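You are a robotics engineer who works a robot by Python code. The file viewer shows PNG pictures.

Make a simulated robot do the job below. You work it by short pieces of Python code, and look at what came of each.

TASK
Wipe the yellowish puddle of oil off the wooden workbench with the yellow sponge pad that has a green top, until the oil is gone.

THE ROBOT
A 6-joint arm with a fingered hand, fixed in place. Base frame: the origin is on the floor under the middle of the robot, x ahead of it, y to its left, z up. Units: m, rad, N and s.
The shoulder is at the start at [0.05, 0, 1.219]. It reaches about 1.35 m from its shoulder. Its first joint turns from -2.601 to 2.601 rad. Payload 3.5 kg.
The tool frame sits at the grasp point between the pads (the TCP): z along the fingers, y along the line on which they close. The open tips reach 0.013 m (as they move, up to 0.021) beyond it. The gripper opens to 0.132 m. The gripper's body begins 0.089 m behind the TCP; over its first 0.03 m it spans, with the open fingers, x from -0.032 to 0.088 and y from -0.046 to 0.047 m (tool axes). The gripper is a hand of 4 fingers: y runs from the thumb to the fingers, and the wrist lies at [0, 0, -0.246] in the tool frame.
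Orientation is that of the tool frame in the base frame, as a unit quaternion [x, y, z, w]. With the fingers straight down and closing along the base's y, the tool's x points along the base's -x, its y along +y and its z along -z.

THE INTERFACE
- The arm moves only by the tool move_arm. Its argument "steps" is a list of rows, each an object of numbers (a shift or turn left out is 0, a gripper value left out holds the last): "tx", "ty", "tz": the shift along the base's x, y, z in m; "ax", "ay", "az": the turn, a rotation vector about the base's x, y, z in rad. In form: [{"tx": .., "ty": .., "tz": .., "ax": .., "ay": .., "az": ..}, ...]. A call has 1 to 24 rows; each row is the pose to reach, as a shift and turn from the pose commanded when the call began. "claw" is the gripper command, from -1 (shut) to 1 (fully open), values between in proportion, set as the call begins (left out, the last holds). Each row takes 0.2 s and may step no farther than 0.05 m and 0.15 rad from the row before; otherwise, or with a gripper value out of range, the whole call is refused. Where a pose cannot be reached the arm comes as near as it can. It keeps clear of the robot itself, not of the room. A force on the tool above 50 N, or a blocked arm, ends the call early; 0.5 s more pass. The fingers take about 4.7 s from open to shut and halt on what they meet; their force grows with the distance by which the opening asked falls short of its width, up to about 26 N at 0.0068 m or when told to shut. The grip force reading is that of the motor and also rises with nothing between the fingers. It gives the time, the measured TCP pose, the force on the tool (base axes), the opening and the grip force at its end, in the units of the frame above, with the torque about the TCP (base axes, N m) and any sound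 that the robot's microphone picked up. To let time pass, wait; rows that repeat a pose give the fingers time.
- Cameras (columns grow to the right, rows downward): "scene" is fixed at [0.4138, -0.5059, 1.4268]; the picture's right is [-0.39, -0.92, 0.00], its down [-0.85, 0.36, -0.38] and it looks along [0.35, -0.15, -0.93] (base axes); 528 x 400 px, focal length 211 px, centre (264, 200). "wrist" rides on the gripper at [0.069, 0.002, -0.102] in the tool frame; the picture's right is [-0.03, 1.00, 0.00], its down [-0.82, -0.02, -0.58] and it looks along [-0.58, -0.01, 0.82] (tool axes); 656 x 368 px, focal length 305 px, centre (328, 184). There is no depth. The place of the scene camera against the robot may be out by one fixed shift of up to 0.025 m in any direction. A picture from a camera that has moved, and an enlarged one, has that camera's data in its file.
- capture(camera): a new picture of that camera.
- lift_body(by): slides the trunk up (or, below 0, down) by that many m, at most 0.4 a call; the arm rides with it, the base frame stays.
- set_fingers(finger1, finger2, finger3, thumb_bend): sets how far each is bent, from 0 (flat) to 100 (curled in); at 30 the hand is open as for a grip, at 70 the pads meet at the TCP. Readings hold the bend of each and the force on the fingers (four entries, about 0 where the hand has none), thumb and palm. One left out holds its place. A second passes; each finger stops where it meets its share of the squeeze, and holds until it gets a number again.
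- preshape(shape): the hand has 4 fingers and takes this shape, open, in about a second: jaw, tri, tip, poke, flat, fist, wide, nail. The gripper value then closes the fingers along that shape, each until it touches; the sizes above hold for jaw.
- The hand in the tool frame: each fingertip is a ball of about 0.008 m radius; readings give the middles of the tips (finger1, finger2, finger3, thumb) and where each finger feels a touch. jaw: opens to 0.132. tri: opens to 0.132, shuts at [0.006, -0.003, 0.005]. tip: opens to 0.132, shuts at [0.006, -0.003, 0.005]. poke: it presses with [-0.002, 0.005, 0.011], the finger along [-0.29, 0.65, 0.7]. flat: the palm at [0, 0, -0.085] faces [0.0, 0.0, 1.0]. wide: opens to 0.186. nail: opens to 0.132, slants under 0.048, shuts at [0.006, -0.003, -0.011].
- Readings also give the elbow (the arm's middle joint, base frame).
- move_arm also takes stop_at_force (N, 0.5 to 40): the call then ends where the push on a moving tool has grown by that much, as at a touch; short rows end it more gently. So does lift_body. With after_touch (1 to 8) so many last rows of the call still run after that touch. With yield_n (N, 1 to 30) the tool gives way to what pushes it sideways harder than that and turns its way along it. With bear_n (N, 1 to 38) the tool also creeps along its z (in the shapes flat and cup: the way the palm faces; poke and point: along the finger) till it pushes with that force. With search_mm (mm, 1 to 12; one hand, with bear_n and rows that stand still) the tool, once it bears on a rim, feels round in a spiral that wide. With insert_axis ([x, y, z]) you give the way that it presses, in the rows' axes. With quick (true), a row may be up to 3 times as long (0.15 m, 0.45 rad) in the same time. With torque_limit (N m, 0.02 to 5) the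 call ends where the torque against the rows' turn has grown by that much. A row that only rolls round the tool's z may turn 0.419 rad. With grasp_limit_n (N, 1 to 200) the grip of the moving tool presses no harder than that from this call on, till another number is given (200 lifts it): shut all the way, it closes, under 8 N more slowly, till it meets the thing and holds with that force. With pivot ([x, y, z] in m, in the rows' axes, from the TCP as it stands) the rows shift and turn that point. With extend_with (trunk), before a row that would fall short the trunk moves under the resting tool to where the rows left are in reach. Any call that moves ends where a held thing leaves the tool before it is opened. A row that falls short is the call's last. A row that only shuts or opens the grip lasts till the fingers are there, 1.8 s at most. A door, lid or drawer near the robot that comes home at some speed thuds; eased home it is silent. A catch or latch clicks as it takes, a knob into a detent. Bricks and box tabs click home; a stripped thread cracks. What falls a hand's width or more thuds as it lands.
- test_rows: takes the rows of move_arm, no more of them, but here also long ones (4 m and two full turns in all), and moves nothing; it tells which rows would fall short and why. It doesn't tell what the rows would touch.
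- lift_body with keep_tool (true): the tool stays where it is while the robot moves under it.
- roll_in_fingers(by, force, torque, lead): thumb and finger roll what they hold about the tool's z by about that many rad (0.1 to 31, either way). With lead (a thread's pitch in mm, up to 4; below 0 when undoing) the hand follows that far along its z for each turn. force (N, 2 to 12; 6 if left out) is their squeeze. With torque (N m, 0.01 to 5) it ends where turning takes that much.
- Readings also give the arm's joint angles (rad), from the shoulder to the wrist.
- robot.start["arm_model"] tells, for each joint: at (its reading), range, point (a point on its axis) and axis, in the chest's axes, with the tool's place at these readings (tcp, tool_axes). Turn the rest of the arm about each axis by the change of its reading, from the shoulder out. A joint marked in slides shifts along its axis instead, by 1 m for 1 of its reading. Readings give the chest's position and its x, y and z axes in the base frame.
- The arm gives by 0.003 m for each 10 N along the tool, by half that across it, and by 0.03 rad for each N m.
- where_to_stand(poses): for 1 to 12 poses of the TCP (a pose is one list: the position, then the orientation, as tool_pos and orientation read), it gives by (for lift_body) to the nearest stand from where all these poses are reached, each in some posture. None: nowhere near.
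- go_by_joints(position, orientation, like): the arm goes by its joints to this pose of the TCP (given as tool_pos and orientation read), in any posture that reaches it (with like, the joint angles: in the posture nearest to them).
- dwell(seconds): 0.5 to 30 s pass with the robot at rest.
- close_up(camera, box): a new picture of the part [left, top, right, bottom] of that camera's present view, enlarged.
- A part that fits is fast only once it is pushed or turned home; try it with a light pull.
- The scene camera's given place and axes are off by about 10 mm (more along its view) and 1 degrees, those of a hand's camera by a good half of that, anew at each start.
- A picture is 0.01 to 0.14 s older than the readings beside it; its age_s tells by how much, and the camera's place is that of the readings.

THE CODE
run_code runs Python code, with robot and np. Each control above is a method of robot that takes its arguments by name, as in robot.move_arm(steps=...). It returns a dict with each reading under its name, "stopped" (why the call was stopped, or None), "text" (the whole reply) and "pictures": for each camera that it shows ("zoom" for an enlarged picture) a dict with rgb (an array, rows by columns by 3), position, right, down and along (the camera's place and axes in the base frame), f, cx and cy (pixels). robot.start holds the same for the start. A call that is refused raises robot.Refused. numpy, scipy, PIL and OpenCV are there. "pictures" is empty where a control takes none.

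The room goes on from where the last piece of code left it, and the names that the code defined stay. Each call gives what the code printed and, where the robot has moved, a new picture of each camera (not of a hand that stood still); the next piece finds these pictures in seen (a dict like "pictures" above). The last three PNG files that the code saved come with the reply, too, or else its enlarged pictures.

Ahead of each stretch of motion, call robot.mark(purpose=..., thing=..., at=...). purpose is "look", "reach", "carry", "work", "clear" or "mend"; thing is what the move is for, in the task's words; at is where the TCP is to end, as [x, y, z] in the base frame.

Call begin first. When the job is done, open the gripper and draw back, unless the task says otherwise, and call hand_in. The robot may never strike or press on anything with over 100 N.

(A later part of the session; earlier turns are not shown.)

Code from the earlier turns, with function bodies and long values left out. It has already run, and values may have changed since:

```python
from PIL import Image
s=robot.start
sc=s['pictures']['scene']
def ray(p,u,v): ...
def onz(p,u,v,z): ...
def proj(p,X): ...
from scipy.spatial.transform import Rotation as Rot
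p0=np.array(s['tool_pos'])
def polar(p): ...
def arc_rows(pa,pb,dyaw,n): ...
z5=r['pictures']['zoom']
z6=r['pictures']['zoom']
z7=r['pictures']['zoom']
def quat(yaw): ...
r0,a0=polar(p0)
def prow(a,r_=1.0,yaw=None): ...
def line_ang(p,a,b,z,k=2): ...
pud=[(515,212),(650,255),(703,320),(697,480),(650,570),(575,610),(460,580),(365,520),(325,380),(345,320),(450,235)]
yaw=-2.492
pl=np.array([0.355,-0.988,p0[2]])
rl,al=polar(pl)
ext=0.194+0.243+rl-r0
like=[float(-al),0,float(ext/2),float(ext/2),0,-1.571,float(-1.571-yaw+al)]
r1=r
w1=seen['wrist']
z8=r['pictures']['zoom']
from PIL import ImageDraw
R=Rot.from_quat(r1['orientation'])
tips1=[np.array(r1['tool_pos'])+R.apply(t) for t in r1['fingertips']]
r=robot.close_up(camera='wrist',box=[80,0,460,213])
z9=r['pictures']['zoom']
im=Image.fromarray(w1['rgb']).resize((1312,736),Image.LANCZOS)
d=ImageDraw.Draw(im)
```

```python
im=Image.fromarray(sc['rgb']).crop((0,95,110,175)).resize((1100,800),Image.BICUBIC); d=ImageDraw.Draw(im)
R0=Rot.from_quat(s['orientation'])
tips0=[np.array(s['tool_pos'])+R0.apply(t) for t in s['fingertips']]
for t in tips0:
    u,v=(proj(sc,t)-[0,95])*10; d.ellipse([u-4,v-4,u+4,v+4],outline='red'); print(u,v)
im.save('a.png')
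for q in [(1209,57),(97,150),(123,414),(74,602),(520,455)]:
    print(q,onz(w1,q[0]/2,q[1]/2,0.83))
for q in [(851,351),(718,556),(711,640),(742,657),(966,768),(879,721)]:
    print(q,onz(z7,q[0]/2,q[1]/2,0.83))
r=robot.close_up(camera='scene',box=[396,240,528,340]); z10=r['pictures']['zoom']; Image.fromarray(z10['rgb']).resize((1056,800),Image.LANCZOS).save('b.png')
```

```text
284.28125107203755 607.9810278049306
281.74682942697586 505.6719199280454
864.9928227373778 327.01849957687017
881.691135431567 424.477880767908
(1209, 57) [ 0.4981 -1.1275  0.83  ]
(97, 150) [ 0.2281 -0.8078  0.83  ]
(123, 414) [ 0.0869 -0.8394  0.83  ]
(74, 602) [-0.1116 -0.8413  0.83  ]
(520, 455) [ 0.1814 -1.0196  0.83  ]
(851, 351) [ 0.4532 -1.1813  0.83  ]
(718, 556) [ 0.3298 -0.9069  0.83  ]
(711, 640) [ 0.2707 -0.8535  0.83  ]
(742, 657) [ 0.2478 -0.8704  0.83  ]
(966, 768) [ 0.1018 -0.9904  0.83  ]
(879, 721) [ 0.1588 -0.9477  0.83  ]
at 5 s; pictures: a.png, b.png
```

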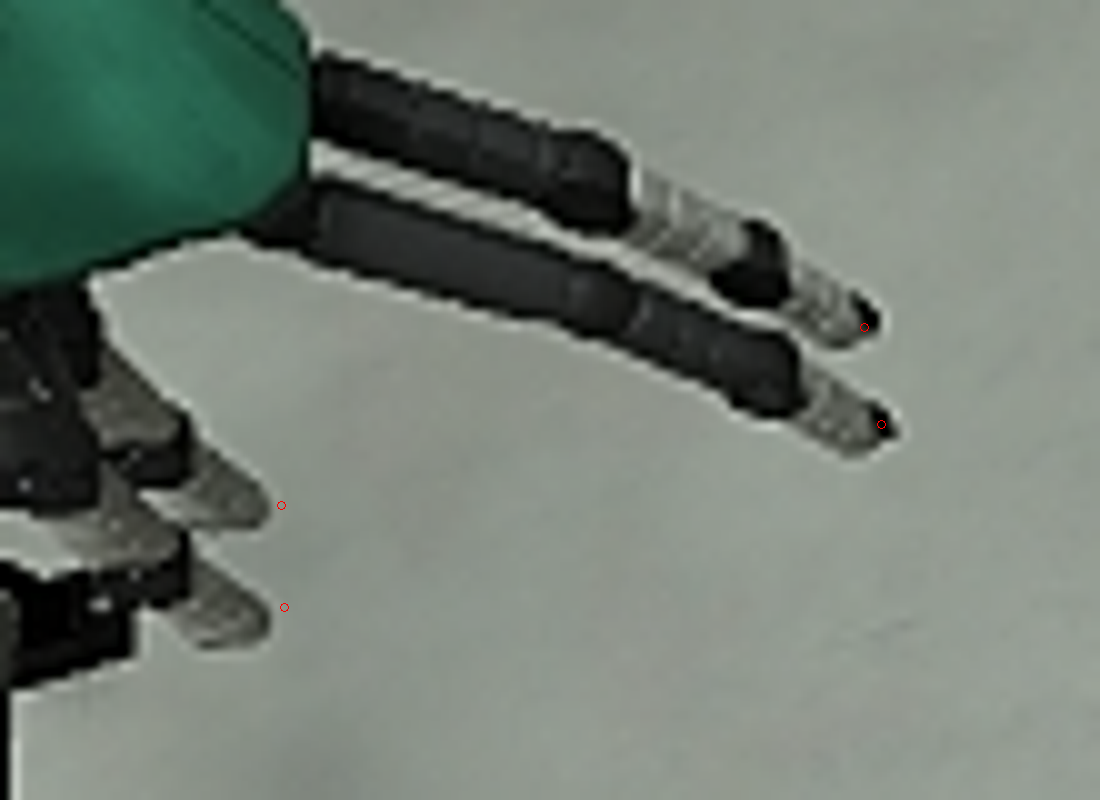

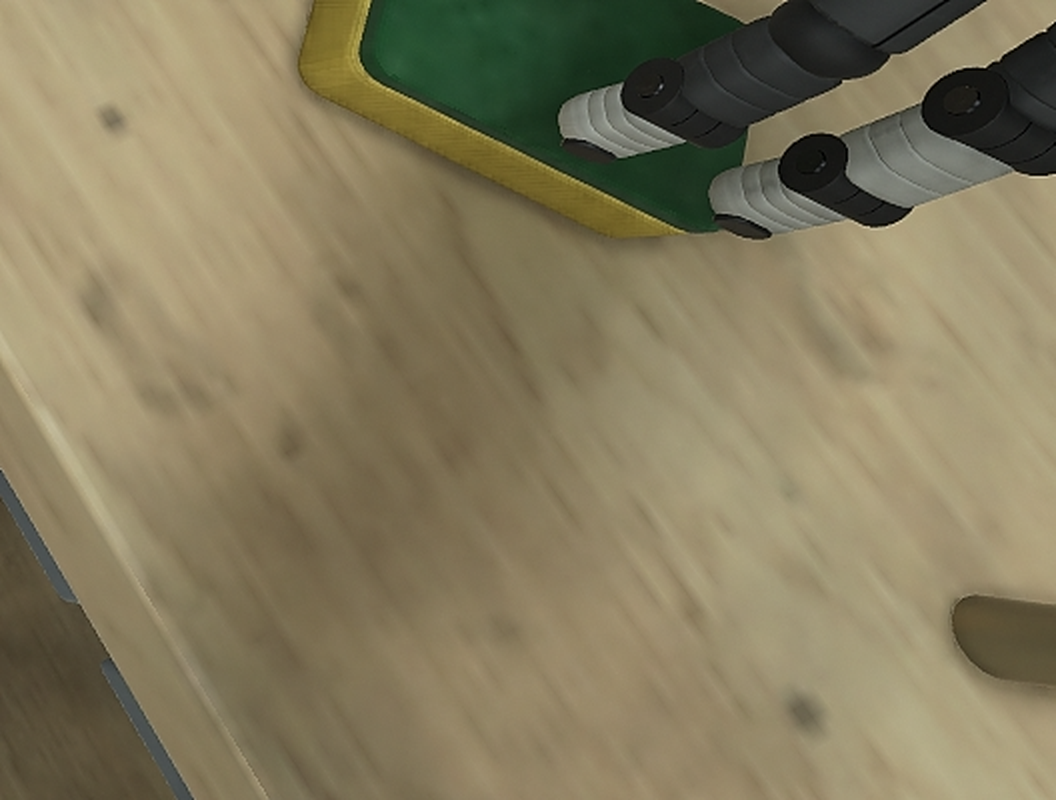

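```python
from scipy.optimize import least_squares
def corr(p,dp,dr):
    q=dict(p); Rr=Rot.from_rotvec(dr)
    q['position']=np.array(p['position'])+dp
    for k in ('right','down','along'): q[k]=Rr.apply(np.array(p[k]))
    return q
def res(x):
    S=lambda p: corr(p,x[0:3],x[3:6]); W=lambda p: corr(p,x[6:9],x[9:12])
    cx,cy,th,L,Wd,zt,zb=x[12:19]
    e=[*(x[0:3]/0.017),*(x[3:6]/0.014),*(x[6:9]/0.006),*(x[9:12]/0.009)]
    for t,q in zip(tips1,[(692,139),(830,201),(738,682),(588,608)]): e+=list((proj(S(z8),t)*2-q)/4)
    for t,q in zip(tips0,[(243,622),(240,503),(842,322),(858,428)]): e+=list(((proj(S(sc),t)-[0,95])*10-q)/8)
    for t,q in zip(tips1,[(1058,241),(1001,388),(373,405),(313,267)]): e+=list((proj(W(w1),t)*2-q)/4)
    ux=np.array([np.cos(th),np.sin(th),0]); uy=np.array([np.sin(th),-np.cos(th),0]); c=np.array([cx,cy,0])
    def edge(cam,pts,ax,off,z,sg=0.0008):
        for q in pts: e.append(((onz(cam,q[0]/2,q[1]/2,z)-c)@ax-off)/sg)
    a=S(z5); b=W(z9)
    edge(a,[(385,143),(822,347)],uy,Wd/2,zt); edge(a,[(305,432),(760,652)],uy,-Wd/2,zt,0.002)
    edge(a,[(854,400),(810,645)],ux,-L/2,zt); edge(a,[(335,160),(278,390)],ux,L/2,zt,0.002)
    edge(a,[(190,462),(615,670)],uy,-Wd/2,zb,0.0015); edge(a,[(215,195),(160,405)],ux,L/2,zb,0.0015)
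    edge(b,[(862,140),(879,630)],uy,Wd/2,zt); edge(b,[(372,170),(513,645)],uy,-Wd/2,zt)
    edge(b,[(430,95),(790,78)],ux,L/2,zt); edge(b,[(560,681),(835,672)],ux,-L/2,zt); edge(b,[(480,65),(800,47)],ux,L/2,zb)
    for cam,q,w,sg in [(z8,(483,25),(1209,57),0.001),(z10,(290,440),(97,150),0.003),(z10,(804,712),(123,414),0.0015)]:
        e+=list((onz(S(cam),q[0]/2,q[1]/2,zb)-onz(W(w1),w[0]/2,w[1]/2,zb))[:2]/sg)
    return np.array(e)
x0=np.r_[np.zeros(12),0.3,-0.98,0.65,0.11,0.07,0.9,0.87]
o=least_squares(res,x0,x_scale=0.01); X=o.x
print(X); print(np.sqrt(np.diag(np.linalg.inv(o.jac.T@o.jac)))); print(o.fun.round(1))
S=lambda p: corr(p,X[0:3],X[3:6])
zb=X[18]
P=np.array([onz(S(z6),u/2,v/2,zb) for u,v in pud]); print(P,P.mean(0))
print('edge',onz(S(z6),5/2,275/2,zb),onz(S(z6),320/2,790/2,zb))
print('plate',onz(S(z7),585/2,285/2,zb),onz(S(z7),667/2,247/2,zb),'black',onz(S(z7),973/2,359/2,zb),onz(S(z7),790/2,158/2,zb))
```

```text
[-0.0203 -0.0277 -0.0349  0.0053 -0.0619  0.0278 -0.0068  0.0089  0.0066
 -0.0177 -0.0137  0.0324  0.3382 -0.9547  0.6787  0.0901  0.0629  0.9372
  0.9253]
[0.0037 0.0031 0.0021 0.0029 0.0063 0.0023 0.001  0.0012 0.0008 0.0072
 0.0061 0.0044 0.0006 0.0007 0.0074 0.0011 0.0009 0.0013 0.0013]
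[ -1.2  -1.6  -2.1   0.4  -4.4   2.   -1.1   1.5   1.1  -2.   -1.5   3.6
  -2.1  -0.9  -0.4  -1.7   4.1   1.   -0.2   0.2   0.   -2.    1.8   0.6
  -1.    2.1  -2.3   0.5  -0.9   2.7  -0.2   0.2  -0.5  -1.7   1.   -3.2
   1.7  -1.9   1.2   0.3   0.4   2.7  -2.5  -2.   -4.   -5.1   3.9   4.4
  -0.7   0.9   0.7   3.6  -2.3  -1.4  -1.6  -1.5  -0.1   1.1   0.6  -2.2
  -1.5   7.9  -4.6 -15.3]
[[ 0.4922 -0.8863  0.9253]
 [ 0.4743 -0.905   0.9253]
 [ 0.4589 -0.9058  0.9253]
 [ 0.4319 -0.8839  0.9253]
 [ 0.4204 -0.8647  0.9253]
 [ 0.4191 -0.8471  0.9253]
 [ 0.4319 -0.831   0.9253]
 [ 0.4485 -0.8215  0.9253]
 [ 0.4756 -0.8309  0.9253]
 [ 0.4849 -0.8417  0.9253]
 [ 0.4928 -0.8715  0.9253]] [ 0.4573 -0.8627  0.9253]
edge [ 0.5183 -0.7855  0.9253] [ 0.4079 -0.7844  0.9253]
plate [ 0.614  -0.8873  0.9253] [ 0.622  -0.9822  0.9253] black [ 0.4232 -1.146   0.9253] [ 0.6696 -1.1642  0.9253]
at 5 s; pictures: none, as the robot has not moved
```

```python
res2=lambda x: res(x)[:-4]
o=least_squares(res2,x0,x_scale=0.01); X=o.x
print(X); print(np.sqrt(np.diag(np.linalg.inv(o.jac.T@o.jac)))); print(o.fun.round(1))
S=lambda p: corr(p,X[0:3],X[3:6]); W=lambda p: corr(p,X[6:9],X[9:12])
zb=X[18]
import cv2
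def rect(p,z,xr=(0.0,0.6),yr=(-0.75,-1.25),k=1200):
    xs=np.arange(xr[0],xr[1],1/k); ys=np.arange(yr[0],yr[1],-1/k)
    XX,YY=np.meshgrid(xs,ys); D=np.stack([XX,YY,np.full_like(XX,z)],-1)-p['position']
    al=D@p['along']; u=p['cx']+p['f']*(D@p['right'])/al-0.5; v=p['cy']+p['f']*(D@p['down'])/al-0.5
    u[al<0]=-10
    return cv2.remap(np.ascontiguousarray(p['rgb']),u.astype('f4'),v.astype('f4'),cv2.INTER_CUBIC)
Image.fromarray(np.hstack([rect(S(z7),zb),rect(W(w1),zb)])).save('a.png')
```

```text
[ 0.017  -0.0125 -0.016   0.0139  0.0015  0.0141 -0.0023  0.0051  0.0057
 -0.0103  0.0076 -0.0018  0.3362 -0.9572  0.6639  0.0928  0.0631  0.9341
  0.9052]
[0.0042 0.0033 0.0019 0.003  0.0066 0.0022 0.0011 0.0012 0.0008 0.0071
 0.0065 0.0046 0.0007 0.0007 0.0071 0.0011 0.0009 0.0013 0.0018]
[ 1.  -0.7 -0.9  1.   0.1  1.  -0.4  0.8  0.9 -1.1  0.8 -0.2  0.9  0.9
  0.1 -0.1  1.2 -0.2  0.5  0.2  0.2 -1.   0.6  0.7 -0.5  0.5 -0.7 -0.1
 -0.7  0.2  0.8 -1.5 -0.  -0.9  0.  -1.3  0.2 -0.5  0.1  0.2 -0.7 -0.5
 -0.7 -0.9 -0.7 -0.6 -0.3 -0.6  0.2  0.  -0.   0.6  0.4  0.3  0.7  0.5
  0.   0.4  0.4 -0.7]
at 5 s; pictures: a.png
```

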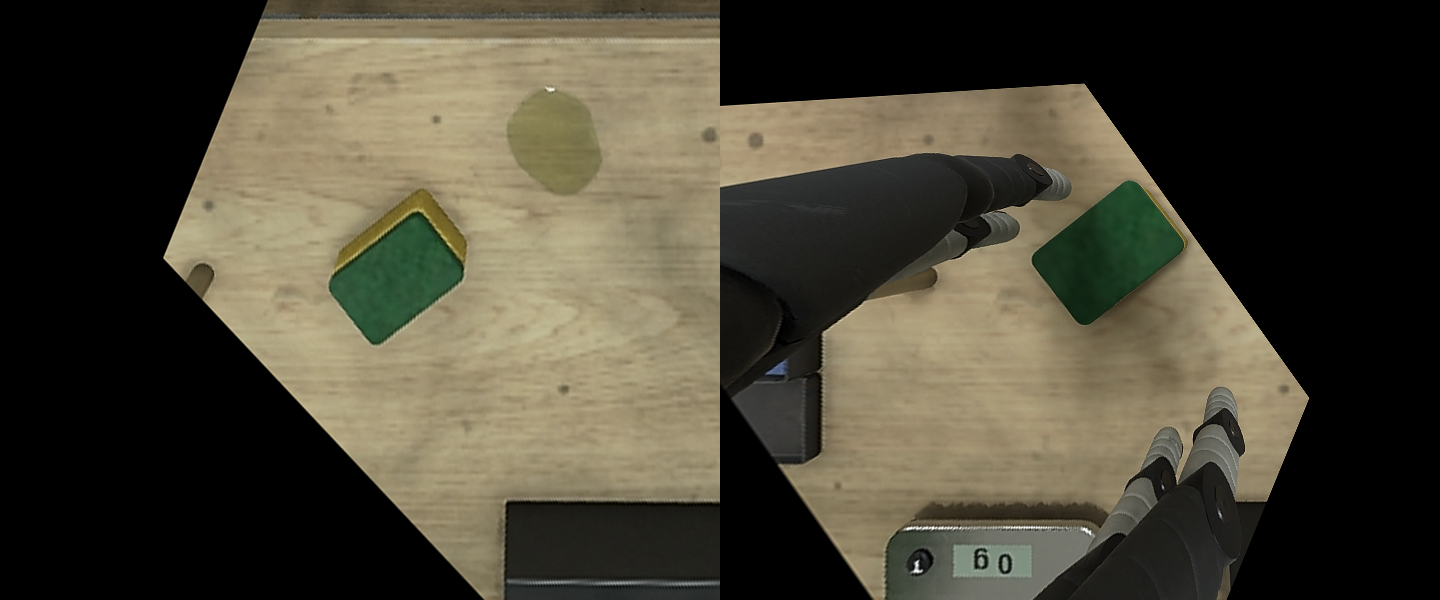

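```python
robot.mark(purpose='reach',thing='yellow sponge pad with a green top',at=[0.336,-0.957,0.935])
tgt=np.array([X[12],X[13]]); dxy=tgt-pl[:2]; dyaw=(X[14]-np.pi)-yaw
rows=[dict(tx=float(dxy[0]*t),ty=float(dxy[1]*t),tz=float(-0.014*t*t),az=float(dyaw*t)) for t in (0.2,0.5,0.8,1.0)]
r2=robot.move_arm(steps=rows)
print(r2['text'])
```

```text
clock: 5.2
tool_pos: [0.3511, -0.9795, 0.9724]
orientation: [0.948, 0.319, 0.002, -0.001]
ft_force: [-0.2, 0.1, 0.2]
torque: [-0.03, -0.02, -0.01]
finger_gap: 0.1321
gripper_force: 0.0
shape: jaw
bend: [30.0, 30.0, 30.0, 30.0]
finger forces: [0.1, 0.0, 0.1, 0.0, 0.0, 0.0]
fingertips: [[0.0177, 0.0735, 0.0053], [-0.0177, 0.0745, 0.0059], [-0.018, -0.0733, 0.005], [0.0182, -0.0743, 0.0047]]
joint angles: [1.274, 0.0, 0.255, 0.291, 0.002, -1.573, -0.354]
elbow: [0.3208, -0.8876, 1.2203]
out of reach, approached as far as the arm can: row 2 (row 2: the arm can't take that pose from this posture; short by 0.008 m and 0.0 rad)
joints allow a turn about the tool's z of: [3.316, -2.618]
trunk travel left (down, up): [-0.884, 0.086]
chest position: [0.0013, -0.0007, 1.2167]
chest axes: [[1.0, 0.0, 0.0], [0.0, 1.0, 0.0], [0.0, 0.0, 1.0]]
at 5 s; pictures: scene, wrist
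```

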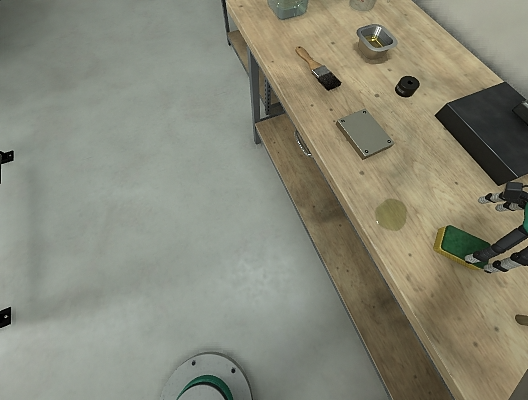

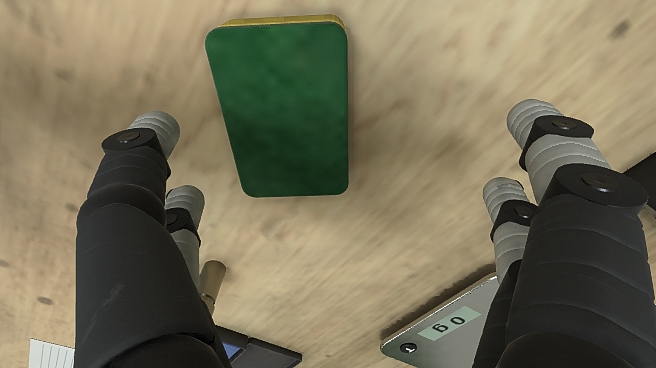

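```python
t=robot.test_rows(steps=[dict(tx=0.0)]); print(t['text'])
print(np.mean(t['fingertips at the last pose, as now bent (base frame)'],0))
dxy=tgt-np.array(r2['tool_pos'][:2])
rows=[dict(tx=float(dxy[0]*t),ty=float(dxy[1]*t),az=float(0.012*t)) for t in (0.3,0.7,1.0)]
t=robot.test_rows(steps=rows); print(t['text'])
print(np.mean(t['fingertips at the last pose, as now bent (base frame)'],0))
```

```text
every row is in reach
fingertips at the last pose, as now bent (base frame): [[0.409, -1.027, 0.968], [0.38, -1.049, 0.968], [0.29, -0.931, 0.968], [0.319, -0.909, 0.968]]
[ 0.3495 -0.979   0.968 ]
every row is in reach
fingertips at the last pose, as now bent (base frame): [[0.395, -1.004, 0.968], [0.366, -1.026, 0.968], [0.275, -0.91, 0.968], [0.303, -0.887, 0.968]]
[ 0.3347 -0.9568  0.968 ]
at 5 s; pictures: scene, wrist
```

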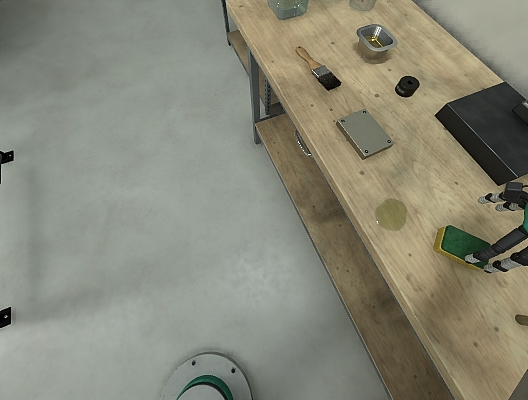

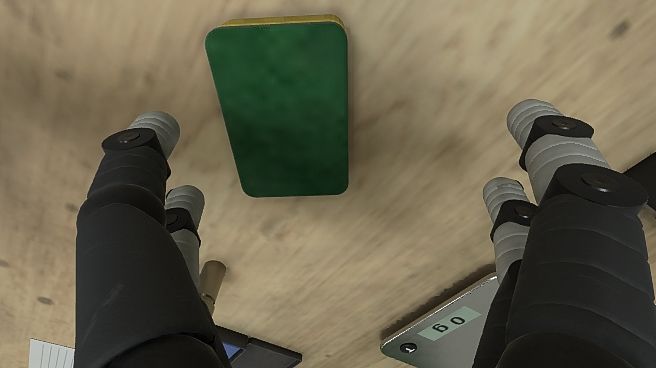

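```python
dxy=tgt-np.array(r2['tool_pos'][:2])+[0.0007,0]
rows=[dict(tx=float(dxy[0]*t),ty=float(dxy[1]*t),az=float(0.012*t)) for t in (0.25,0.55,0.85,1.0)]
r3=robot.move_arm(steps=rows,claw=0.55)
print(r3['text'])
```

```text
clock: 6.5
tool_pos: [0.3361, -0.9575, 0.9743]
orientation: [0.944, 0.329, 0.001, 0.0]
ft_force: [0.0, -0.8, 0.5]
torque: [-0.01, 0.0, 0.0]
finger_gap: 0.0988
gripper_force: 0.0
shape: jaw
bend: [42.0, 42.0, 42.0, 39.0]
finger forces: [0.1, 0.0, 0.1, 0.0, 0.1, 0.1]
fingertips: [[0.0181, 0.054, 0.0063], [-0.0181, 0.054, 0.0056], [-0.0177, -0.0532, 0.0055], [0.0182, -0.0559, 0.0057]]
joint angles: [1.281, 0.0, 0.241, 0.278, 0.002, -1.573, -0.379]
elbow: [0.306, -0.86, 1.2198]
joints allow a turn about the tool's z of: [3.316, -2.618]
trunk travel left (down, up): [-0.884, 0.086]
chest position: [0.0013, -0.0007, 1.2167]
chest axes: [[1.0, 0.0, 0.0], [0.0, 1.0, 0.0], [0.0, 0.0, 1.0]]
at 6 s; pictures: scene, wrist
```

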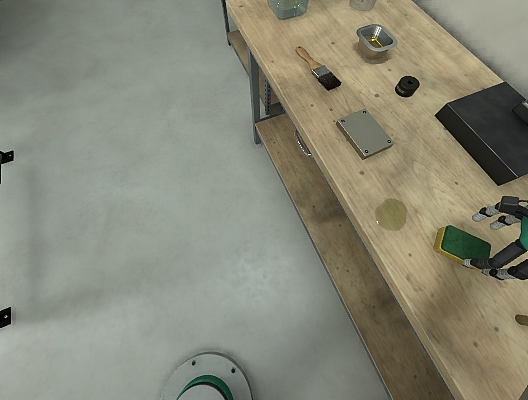

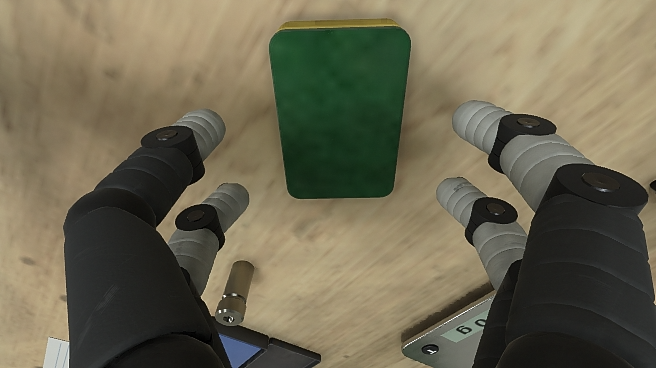

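```python
w3=seen['wrist']
def green_contour(p):
    a=p['rgb'].astype(float); m=((a[...,1]>a[...,0]*1.35)&(a[...,1]>20)).astype('u1')
    m=cv2.morphologyEx(m,cv2.MORPH_OPEN,np.ones((5,5),'u1'))
    cs,_=cv2.findContours(m,cv2.RETR_EXTERNAL,cv2.CHAIN_APPROX_NONE); return max(cs,key=cv2.contourArea)[:,0,:]+0.5
for z in (0.925,0.93,0.934,0.94):
    out=[]
    for p in (w1,w3):
        pts=np.array([onz(W(p),u,v,z)[:2] for u,v in green_contour(p)],'f4')
        out.append(np.r_[cv2.minAreaRect(pts*1000)[0],cv2.minAreaRect(pts*1000)[1],cv2.minAreaRect(pts*1000)[2]].round(1))
    print(z,out)
from scipy.ndimage import gaussian_filter as gf
for z in np.arange(0.89,0.921,0.003):
    a=rect(W(w1),z,(0.22,0.36),(-1.04,-1.12)).mean(2); b=rect(W(w3),z,(0.22,0.36),(-1.04,-1.12)).mean(2)
    m=gf(((a<90)|(b<90)).astype(float),6)<0.01
    a=gf(a,1)-gf(a,6); b=gf(b,1)-gf(b,6)
    print(round(z,3),np.corrcoef(a[m],b[m])[0,1].round(3))
```

```text
0.925 [array([ 332.4, -958. ,   98.2,   66.6,   38.1]), array([ 333.3, -958.4,   98.6,   66.9,   38.3])]
0.93 [array([ 334.8, -957.4,   95. ,   64.4,   38.1]), array([ 335.1, -956.8,   95.4,   64.7,   38.3])]
0.934 [array([ 336.8, -957. ,   92.5,   62.7,   38.1]), array([ 336.5, -955.5,   92.9,   63. ,   38.3])]
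0.94 [array([ 339.7, -956.4,   88.7,   60.1,   38.1]), array([ 338.6, -953.6,   89. ,   60.4,   38.3])]
0.89 0.582
0.893 0.706
0.896 0.804
0.899 0.825
0.902 0.78
0.905 0.682
0.908 0.518
0.911 0.351
0.914 0.216
0.917 0.089
0.92 -0.021
at 6 s; pictures: none, as the robot has not moved
```

```python
robot.mark(purpose='reach',thing='yellow sponge pad with a green top',at=[0.336,-0.957,0.925])
r4=robot.lift_body(by=-0.0485,stop_at_force=5)
print(r4['text'])
r=robot.close_up(camera='scene',box=[415,200,515,280]); Image.fromarray(r['pictures']['zoom']['rgb']).resize((1056,800),Image.LANCZOS).save('a.png')
```

```text
clock: 9.9
tool_pos: [0.3344, -0.9564, 0.9235]
orientation: [0.944, 0.329, 0.001, -0.001]
ft_force: [0.7, 0.0, -0.3]
torque: [-0.02, -0.02, 0.02]
finger_gap: 0.0994
gripper_force: 0.1
shape: jaw
bend: [39.0, 39.0, 39.0, 40.0]
finger forces: [0.0, 0.0, 0.0, 0.0, 0.0, 0.1]
fingertips: [[0.0172, 0.0586, 0.0049], [-0.0181, 0.0586, 0.0046], [-0.0179, -0.0589, 0.0052], [0.0179, -0.0587, 0.0055]]
joint angles: [1.281, 0.0, 0.241, 0.278, 0.002, -1.573, -0.379]
elbow: [0.3055, -0.8609, 1.1722]
trunk travel left (down, up): [-0.835, 0.135]
chest position: [-0.0004, 0.0009, 1.1702]
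chest axes: [[1.0, 0.0, 0.0], [0.0, 1.0, 0.0], [0.0, 0.0, 1.0]]
at 10 s; pictures: scene, wrist, a.png
```

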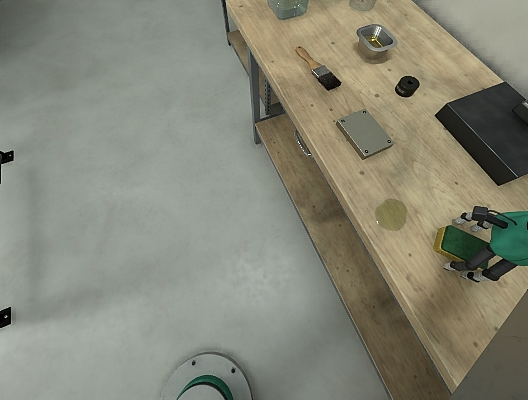

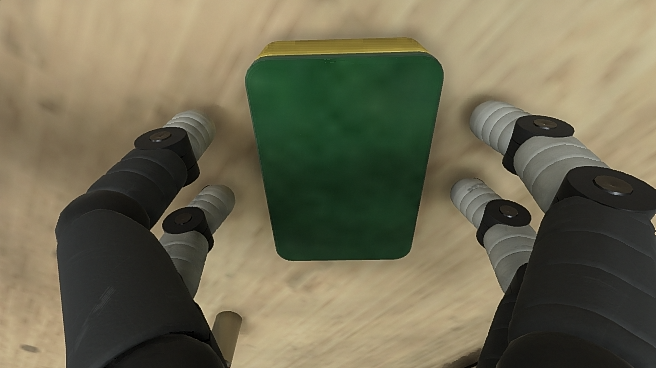

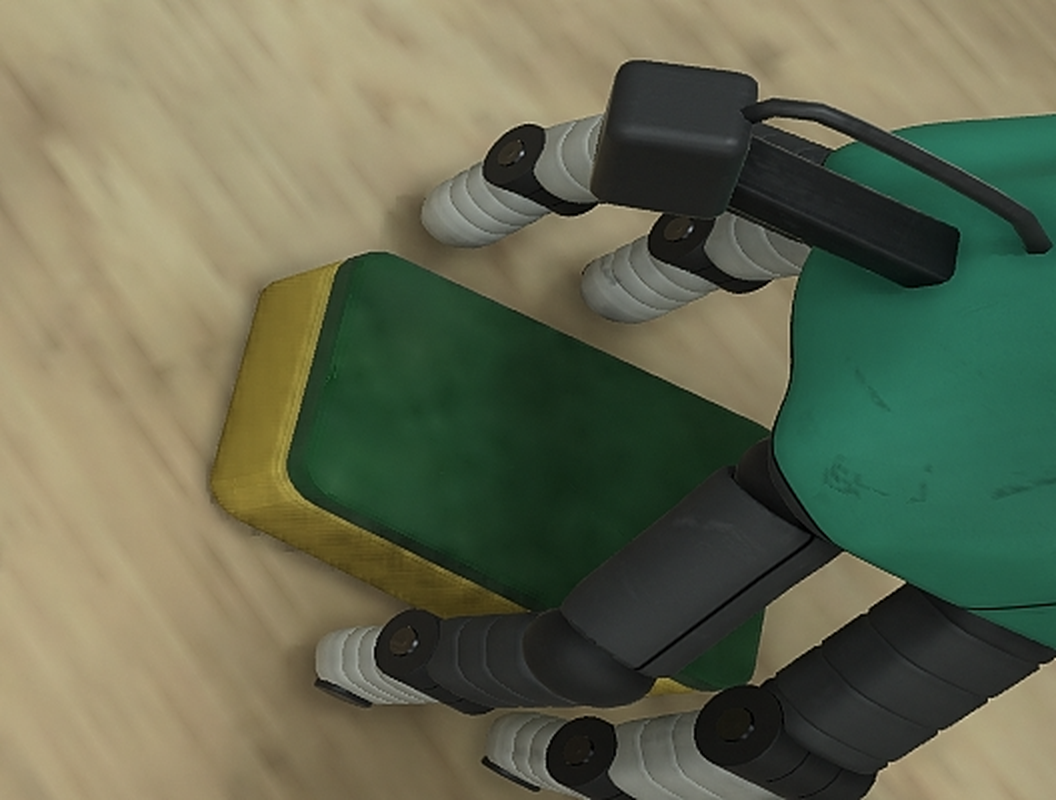

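```python
w4=seen['wrist']
for z in (0.92,0.925,0.93,0.934,0.94):
    out=[]
    for p in (w1,w3,w4):
        pts=np.array([onz(W(p),u,v,z)[:2] for u,v in green_contour(p)],'f4')
        out.append(np.r_[cv2.minAreaRect(pts*1000)[0],cv2.minAreaRect(pts*1000)[1],cv2.minAreaRect(pts*1000)[2]].round(1))
    print(z,*out)
print(w1['position'],w3['position'],w4['position'])
r=robot.close_up(camera='scene',box=[348,181,436,247]); ref6=r['pictures']['zoom']
r=robot.close_up(camera='scene',box=[326,164,458,264]); ref4=r['pictures']['zoom']
zb=0.903
P=np.array([onz(S(z6),u/2,v/2,zb) for u,v in pud]); print(P,P.mean(0))
print('edge',onz(S(z6),5/2,275/2,zb),onz(S(z6),320/2,790/2,zb))
print('plate',onz(S(z7),585/2,285/2,zb),onz(S(z7),667/2,247/2,zb),'black',onz(S(z7),973/2,359/2,zb),onz(S(z7),790/2,158/2,zb))
```

```text
0.92 [ 329.9 -958.5  101.4   68.7   38.1] [ 331.6 -960.   101.8   69.1   38.3] [ 328.9 -964.5  106.2   71.8   38.2]
0.925 [ 332.4 -958.    98.2   66.6   38.1] [ 333.3 -958.4   98.6   66.9   38.3] [ 331.5 -962.1  101.5   68.6   38.2]
0.93 [ 334.8 -957.4   95.    64.4   38.1] [ 335.1 -956.8   95.4   64.7   38.3] [ 334.2 -959.8   96.7   65.4   38.2]
0.934 [ 336.8 -957.    92.5   62.7   38.1] [ 336.5 -955.5   92.9   63.    38.3] [ 336.3 -957.9   92.9   62.9   38.2]
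0.94 [ 339.7 -956.4   88.7   60.1   38.1] [ 338.6 -953.6   89.    60.4   38.3] [ 339.4 -955.    87.3   59.    38.2]
[ 0.4105 -0.9465  1.0741] [ 0.3901 -0.9138  1.0743] [ 0.3905 -0.9163  1.0264]
[[ 0.4994 -0.8929  0.903 ]
 [ 0.4802 -0.9135  0.903 ]
 [ 0.4637 -0.9149  0.903 ]
 [ 0.4351 -0.8925  0.903 ]
 [ 0.423  -0.8723  0.903 ]
 [ 0.4218 -0.8535  0.903 ]
 [ 0.4358 -0.8357  0.903 ]
 [ 0.4538 -0.8251  0.903 ]
 [ 0.4826 -0.8344  0.903 ]
 [ 0.4924 -0.8457  0.903 ]
 [ 0.5002 -0.8771  0.903 ]] [ 0.4626 -0.8689  0.903 ]
edge [ 0.5286 -0.7849  0.903 ] [ 0.4107 -0.7861  0.903 ]
plate [ 0.6263 -0.8896  0.903 ] [ 0.6328 -0.9884  0.903 ] black [ 0.4219 -1.1731  0.903 ] [ 0.6778 -1.1742  0.903 ]
at 10 s; pictures: 083_zoom.png, 084_zoom.png
```

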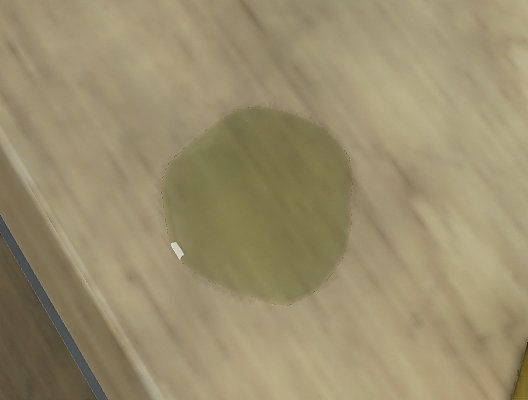

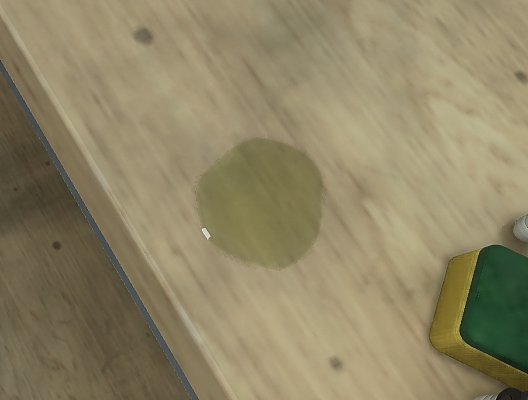

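```python
r5=robot.move_arm(steps=[dict(tx=0.0)],claw=-1,grasp_limit_n=15)
print(r5['text'])
r=robot.close_up(camera='scene',box=[415,200,515,280]); Image.fromarray(r['pictures']['zoom']['rgb']).resize((1056,800),Image.LANCZOS).save('a.png')
```

```text
clock: 14.2
tool_pos: [0.3343, -0.9564, 0.9237]
orientation: [0.944, 0.329, 0.001, -0.001]
ft_force: [0.2, -0.1, 0.3]
mean force: [0.06, 0.06, 0.18]
torque: [0.02, 0.0, 0.03]
finger_gap: 0.0333
gripper_force: 14.9
shape: jaw
bend: [66.0, 66.0, 63.0, 59.0]
finger forces: [0.0, 0.0, 0.0, 0.0, 0.0, 0.0]
fingertips: [[0.0185, 0.0168, 0.0022], [-0.0179, 0.0173, 0.0032], [-0.0175, -0.0212, 0.0029], [0.0182, -0.0217, 0.0028]]
joint angles: [1.281, 0.0, 0.241, 0.278, 0.002, -1.573, -0.379]
elbow: [0.3055, -0.8609, 1.1722]
joints allow a turn about the tool's z of: [3.316, -2.618]
trunk travel left (down, up): [-0.835, 0.135]
chest position: [-0.0004, 0.0009, 1.1703]
chest axes: [[1.0, 0.0, 0.0], [0.0, 1.0, 0.0], [0.0, 0.0, 1.0]]
at 14 s; pictures: scene, wrist, a.png
```

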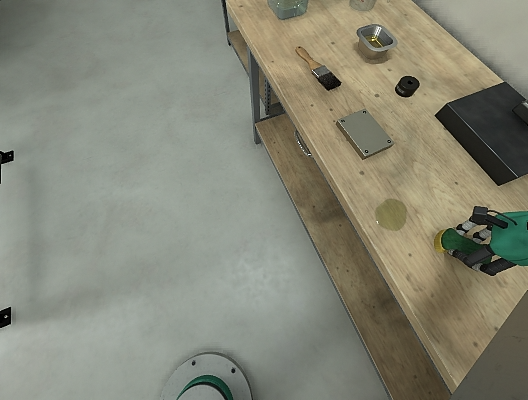

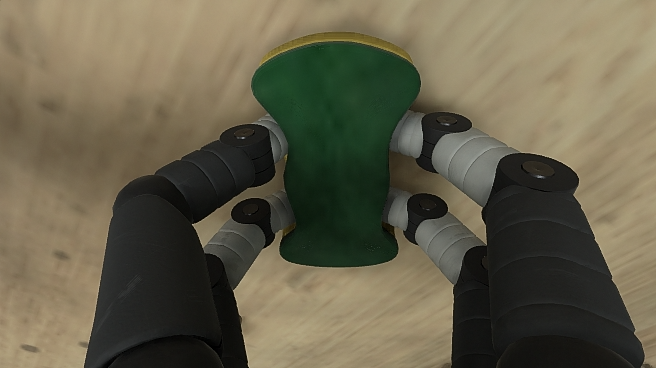

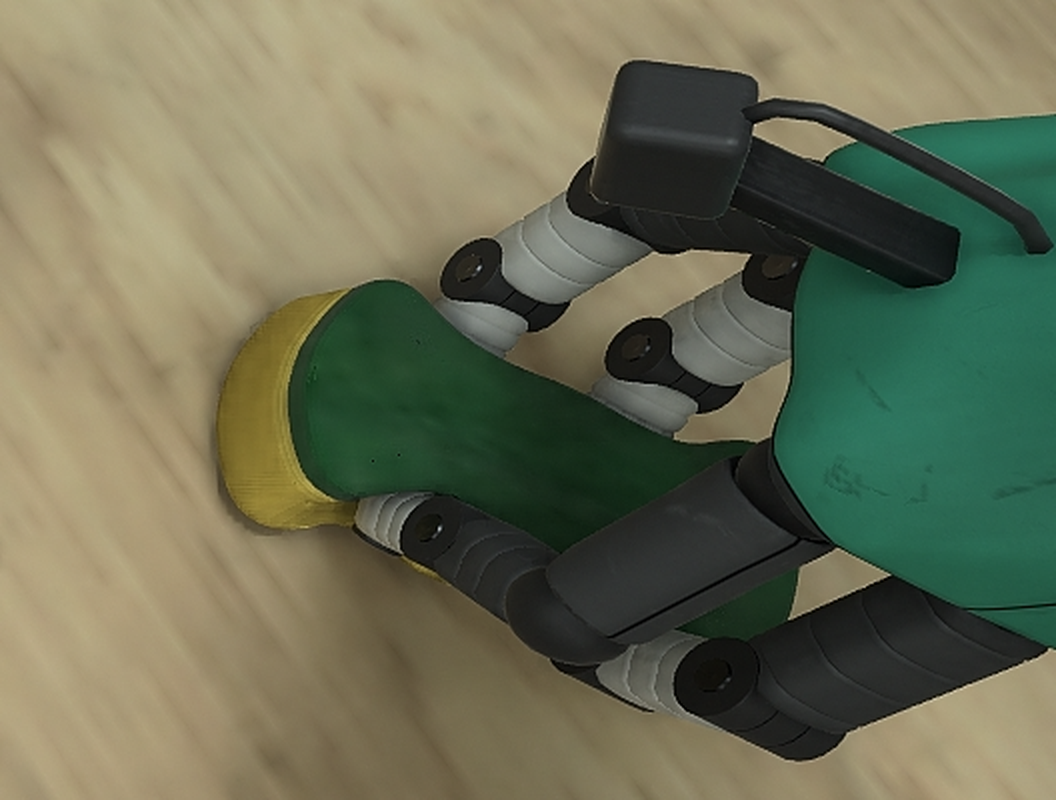

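```python
th=X[14]; ux=np.array([np.cos(th),np.sin(th)]); uy=np.array([np.sin(th),-np.cos(th)])
a_=P[:,:2]@ux; b_=P[:,:2]@uy
pc=ux*(a_.min()+a_.max())/2+uy*(b_.min()+b_.max())/2
print(pc,np.ptp(a_),np.ptp(b_))
st=pc-0.056*uy
cur=np.array([0.3352,-0.9570])
def line_rows(pts,step,start):
    rows=[];a=np.array(start,float)
    for b in pts:
        b=np.array(b,float); n=max(2,int(np.ceil(np.linalg.norm(b-a)/step))+1)
        w=np.ones(n); w[0]=w[-1]=0.5
        for t in np.cumsum(w)/w.sum():
            q=a+(b-a)*t-start; rows.append(dict(tx=float(q[0]),ty=float(q[1])))
        a=b
    return rows
rows=line_rows([st],0.02,cur)
print(st,robot.test_rows(steps=rows)['text'])
robot.mark(purpose='carry',thing='yellow sponge pad to the puddle of oil',at=[float(st[0]),float(st[1]),0.921])
r=robot.lift_body(by=0.025); print(r['text'])
if not r['stopped']:
    r6=robot.move_arm(steps=rows); print(r6['text']); cur=st.copy()
r=robot.close_up(camera='scene',box=[326,164,458,264]); Image.fromarray(r['pictures']['zoom']['rgb']).resize((1056,800),Image.LANCZOS).save('a.png')
```

```text
[ 0.4642 -0.8697] 0.07398557828415736 0.08858098909595069
[ 0.4297 -0.8256] every row is in reach
fingertips at the last pose, as now bent (base frame): [[0.455, -0.827, 0.922], [0.426, -0.849, 0.921], [0.403, -0.82, 0.921], [0.431, -0.797, 0.921]]
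clock: 15.2
tool_pos: [0.3356, -0.9567, 0.9492]
orientation: [0.944, 0.329, 0.001, -0.001]
ft_force: [0.1, 0.3, -0.7]
torque: [-0.01, -0.05, -0.01]
finger_gap: 0.0271
gripper_force: 15.1
shape: jaw
bend: [66.0, 66.0, 64.0, 61.0]
finger forces: [0.0, 0.0, 0.0, 0.0, 0.0, 0.0]
fingertips: [[0.0186, 0.015, 0.0043], [-0.0188, 0.015, 0.0039], [-0.018, -0.0192, 0.0043], [0.018, -0.0198, 0.0039]]
joint angles: [1.281, 0.0, 0.241, 0.278, 0.002, -1.573, -0.379]
elbow: [0.3064, -0.8639, 1.1962]
trunk travel left (down, up): [-0.86, 0.11]
chest position: [-0.0004, 0.0003, 1.1962]
chest axes: [[1.0, 0.0, 0.0], [0.0, 1.0, 0.0], [0.0, 0.0, 1.0]]
clock: 17.6
tool_pos: [0.4279, -0.8211, 0.9482]
orientation: [0.944, 0.329, 0.0, 0.0]
ft_force: [0.3, -0.6, 0.0]
torque: [0.02, 0.01, 0.04]
finger_gap: 0.0273
gripper_force: 15.5
shape: jaw
bend: [66.0, 66.0, 64.0, 61.0]
finger forces: [0.1, 0.0, 0.1, 0.1, 0.1, 0.1]
fingertips: [[0.0186, 0.015, 0.0043], [-0.0188, 0.015, 0.0039], [-0.018, -0.0192, 0.0043], [0.018, -0.0198, 0.0039]]
joint angles: [1.14, 0.0, 0.195, 0.23, 0.002, -1.573, -0.236]
elbow: [0.3871, -0.733, 1.1943]
joints allow a turn about the tool's z of: [3.142, -2.618]
trunk travel left (down, up): [-0.86, 0.11]
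chest position: [-0.0004, 0.0003, 1.1962]
chest axes: [[1.0, 0.0, 0.0], [0.0, 1.0, 0.0], [0.0, 0.0, 1.0]]
at 18 s; pictures: scene, wrist, a.png
```

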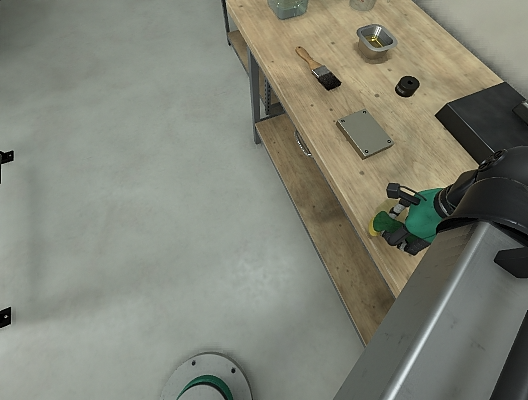

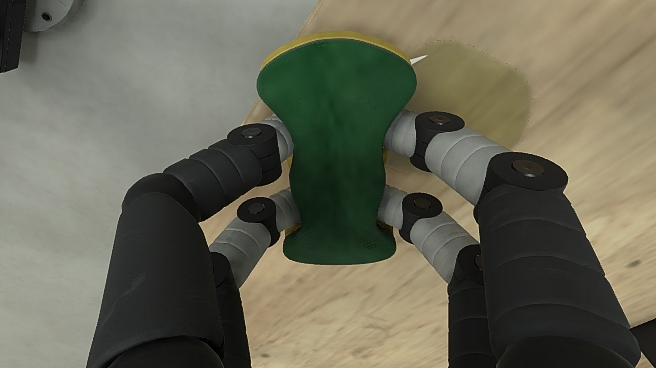

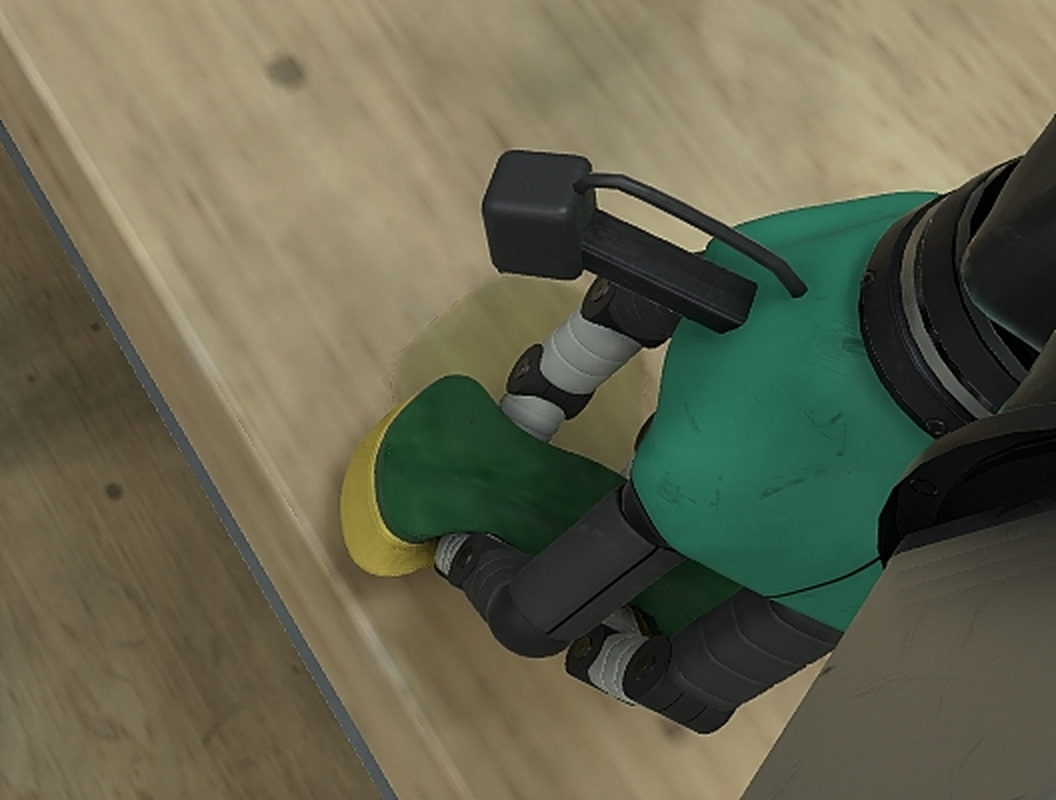

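```python
w6=seen['wrist']
print([ (onz(W(w6),u,v,0.904)[:2]-pc)@np.array([ux,uy]).T for u,v in [(447,39),(490,52),(524,76),(530,110),(420,58)]])
print((P[:,:2]-pc)@np.array([ux,uy]).T)
robot.mark(purpose='work',thing='press the sponge pad on the workbench at the puddle of oil',at=[0.429,-0.823,0.920])
r7=robot.lift_body(by=-0.030,stop_at_force=4); print(r7['text'])
```

```text
[array([ 0.043 , -0.0085]), array([0.0368, 0.013 ]), array([0.0252, 0.033 ]), array([0.0073, 0.0424]), array([ 0.0349, -0.0197])]
[[ 0.0134  0.0399]
 [-0.0144  0.0443]
 [-0.0283  0.0352]
 [-0.037   0.    ]
 [-0.0341 -0.0234]
 [-0.0234 -0.0389]
 [-0.0014 -0.0443]
 [ 0.0193 -0.0416]
 [ 0.0363 -0.0165]
 [ 0.037  -0.0016]
 [ 0.0238  0.028 ]]
clock: 20.1
tool_pos: [0.4287, -0.8217, 0.9222]
orientation: [0.944, 0.329, 0.001, -0.001]
ft_force: [-0.3, 0.0, 0.9]
torque: [-0.02, 0.03, 0.04]
finger_gap: 0.0258
gripper_force: 14.9
shape: jaw
bend: [66.0, 66.0, 64.0, 62.0]
finger forces: [0.0, 0.1, 0.0, 0.0, 0.1, 0.0]
fingertips: [[0.0186, 0.015, 0.0043], [-0.0188, 0.015, 0.0039], [-0.018, -0.0192, 0.0043], [0.018, -0.0198, 0.0039]]
joint angles: [1.14, 0.0, 0.195, 0.23, 0.003, -1.573, -0.237]
elbow: [0.3876, -0.731, 1.1686]
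trunk travel left (down, up): [-0.833, 0.137]
chest position: [-0.0004, 0.0007, 1.1683]
chest axes: [[1.0, 0.0, 0.0001], [0.0, 1.0, -0.0001], [-0.0001, 0.0001, 1.0]]
stopped: the force on the tool changed by as much as was asked; the commanded pose is now the measured one
at 20 s; pictures: scene, wrist
```

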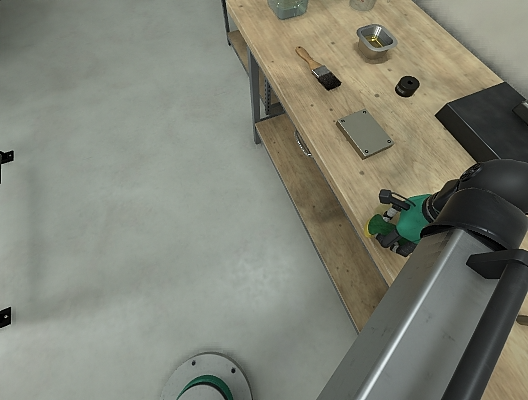

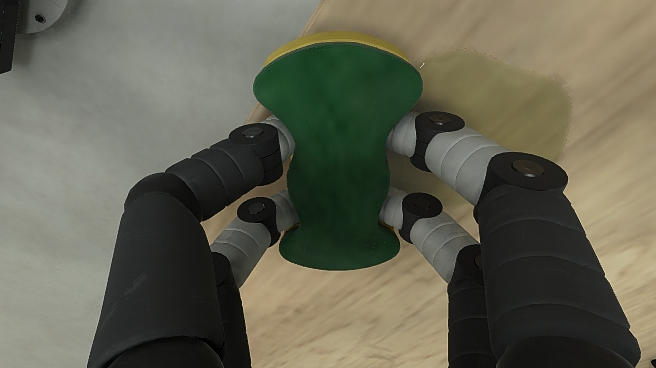

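```python
r8=robot.lift_body(by=-0.003); print(r8['text'])
r=robot.close_up(camera='scene',box=[348,181,436,257]); Image.fromarray(r['pictures']['zoom']['rgb']).resize((1056,800),Image.LANCZOS).save('a.png')
```

```text
clock: 20.7
tool_pos: [0.4283, -0.821, 0.9194]
orientation: [0.944, 0.329, 0.001, 0.0]
ft_force: [-0.3, -0.9, 8.4]
torque: [0.01, 0.04, -0.03]
finger_gap: 0.0259
gripper_force: 15.0
shape: jaw
bend: [66.0, 67.0, 64.0, 62.0]
finger forces: [0.1, 0.0, 0.0, 0.1, 0.1, 0.0]
fingertips: [[0.0181, 0.0164, 0.003], [-0.0188, 0.015, 0.0039], [-0.018, -0.0192, 0.0043], [0.0177, -0.0192, 0.0039]]
joint angles: [1.14, 0.0, 0.195, 0.23, 0.003, -1.573, -0.237]
elbow: [0.3863, -0.7313, 1.1651]
trunk travel left (down, up): [-0.83, 0.14]
chest position: [-0.0011, 0.0006, 1.1649]
chest axes: [[1.0, 0.0, 0.0003], [0.0, 1.0, -0.0006], [-0.0003, 0.0006, 1.0]]
at 21 s; pictures: scene, wrist, a.png
```

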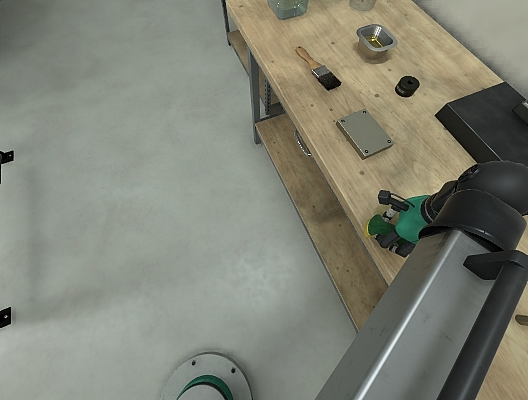

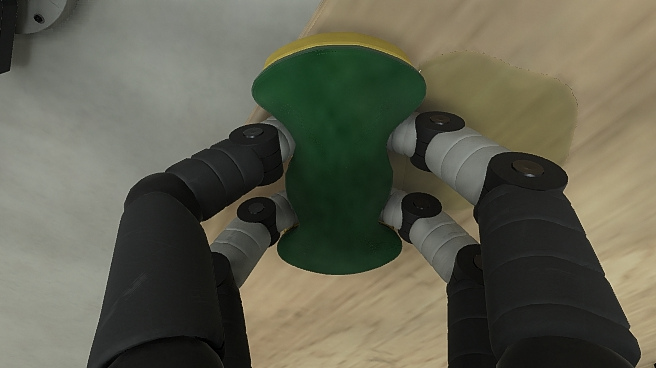

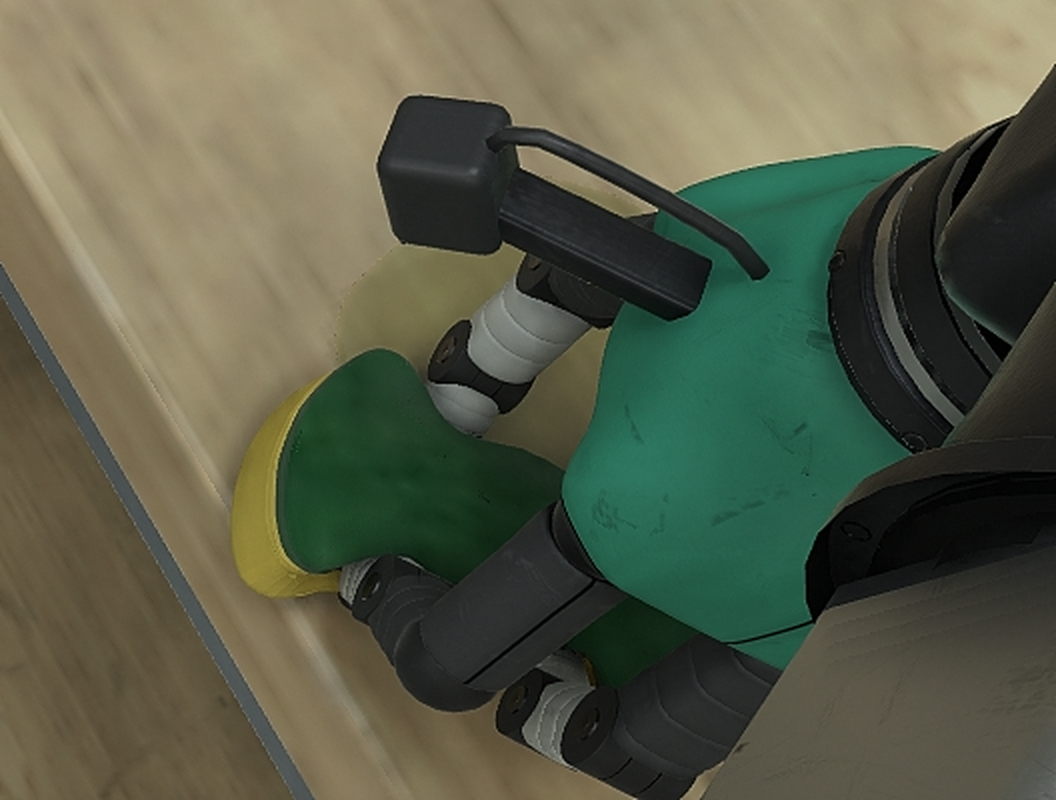

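```python
cur=np.array([0.4285,-0.8215])
e1=pc+0.003*ux+0.085*uy
rows=line_rows([e1],0.008,cur)
t=robot.test_rows(steps=rows)['text']; print(len(rows),t)
if t.startswith('every'):
    robot.mark(purpose='work',thing='wipe the puddle of oil with the sponge pad',at=[float(e1[0]),float(e1[1]),0.919])
    r9=robot.move_arm(steps=rows); print(r9['text']); cur=e1.copy()
r=robot.close_up(camera='scene',box=[326,164,458,264]); c1=r['pictures']['zoom']; Image.fromarray(c1['rgb']).resize((1056,800),Image.LANCZOS).save('a.png')
```

```text
20 every row is in reach
fingertips at the last pose, as now bent (base frame): [[0.543, -0.937, 0.916], [0.514, -0.958, 0.915], [0.493, -0.931, 0.915], [0.522, -0.909, 0.915]]
clock: 25.2
tool_pos: [0.5165, -0.9328, 0.9181]
orientation: [0.945, 0.328, 0.001, -0.002]
ft_force: [-2.0, 2.5, 4.9]
torque: [0.03, 0.04, -0.02]
finger_gap: 0.0255
gripper_force: 14.7
shape: jaw
bend: [67.0, 67.0, 64.0, 62.0]
finger forces: [0.0, 0.0, 0.0, 0.0, 0.0, 0.0]
fingertips: [[0.0182, 0.0153, 0.0028], [-0.0175, 0.0137, 0.0036], [-0.018, -0.0192, 0.0043], [0.0184, -0.0197, 0.0033]]
joint angles: [1.107, 0.0, 0.267, 0.3, 0.002, -1.576, -0.204]
elbow: [0.4726, -0.8471, 1.1657]
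joints allow a turn about the tool's z of: [3.142, -2.793]
trunk travel left (down, up): [-0.83, 0.14]
chest position: [-0.0012, 0.0006, 1.1647]
chest axes: [[1.0, 0.0, 0.0004], [0.0, 1.0, -0.0006], [-0.0004, 0.0006, 1.0]]
at 25 s; pictures: scene, wrist, a.png
```

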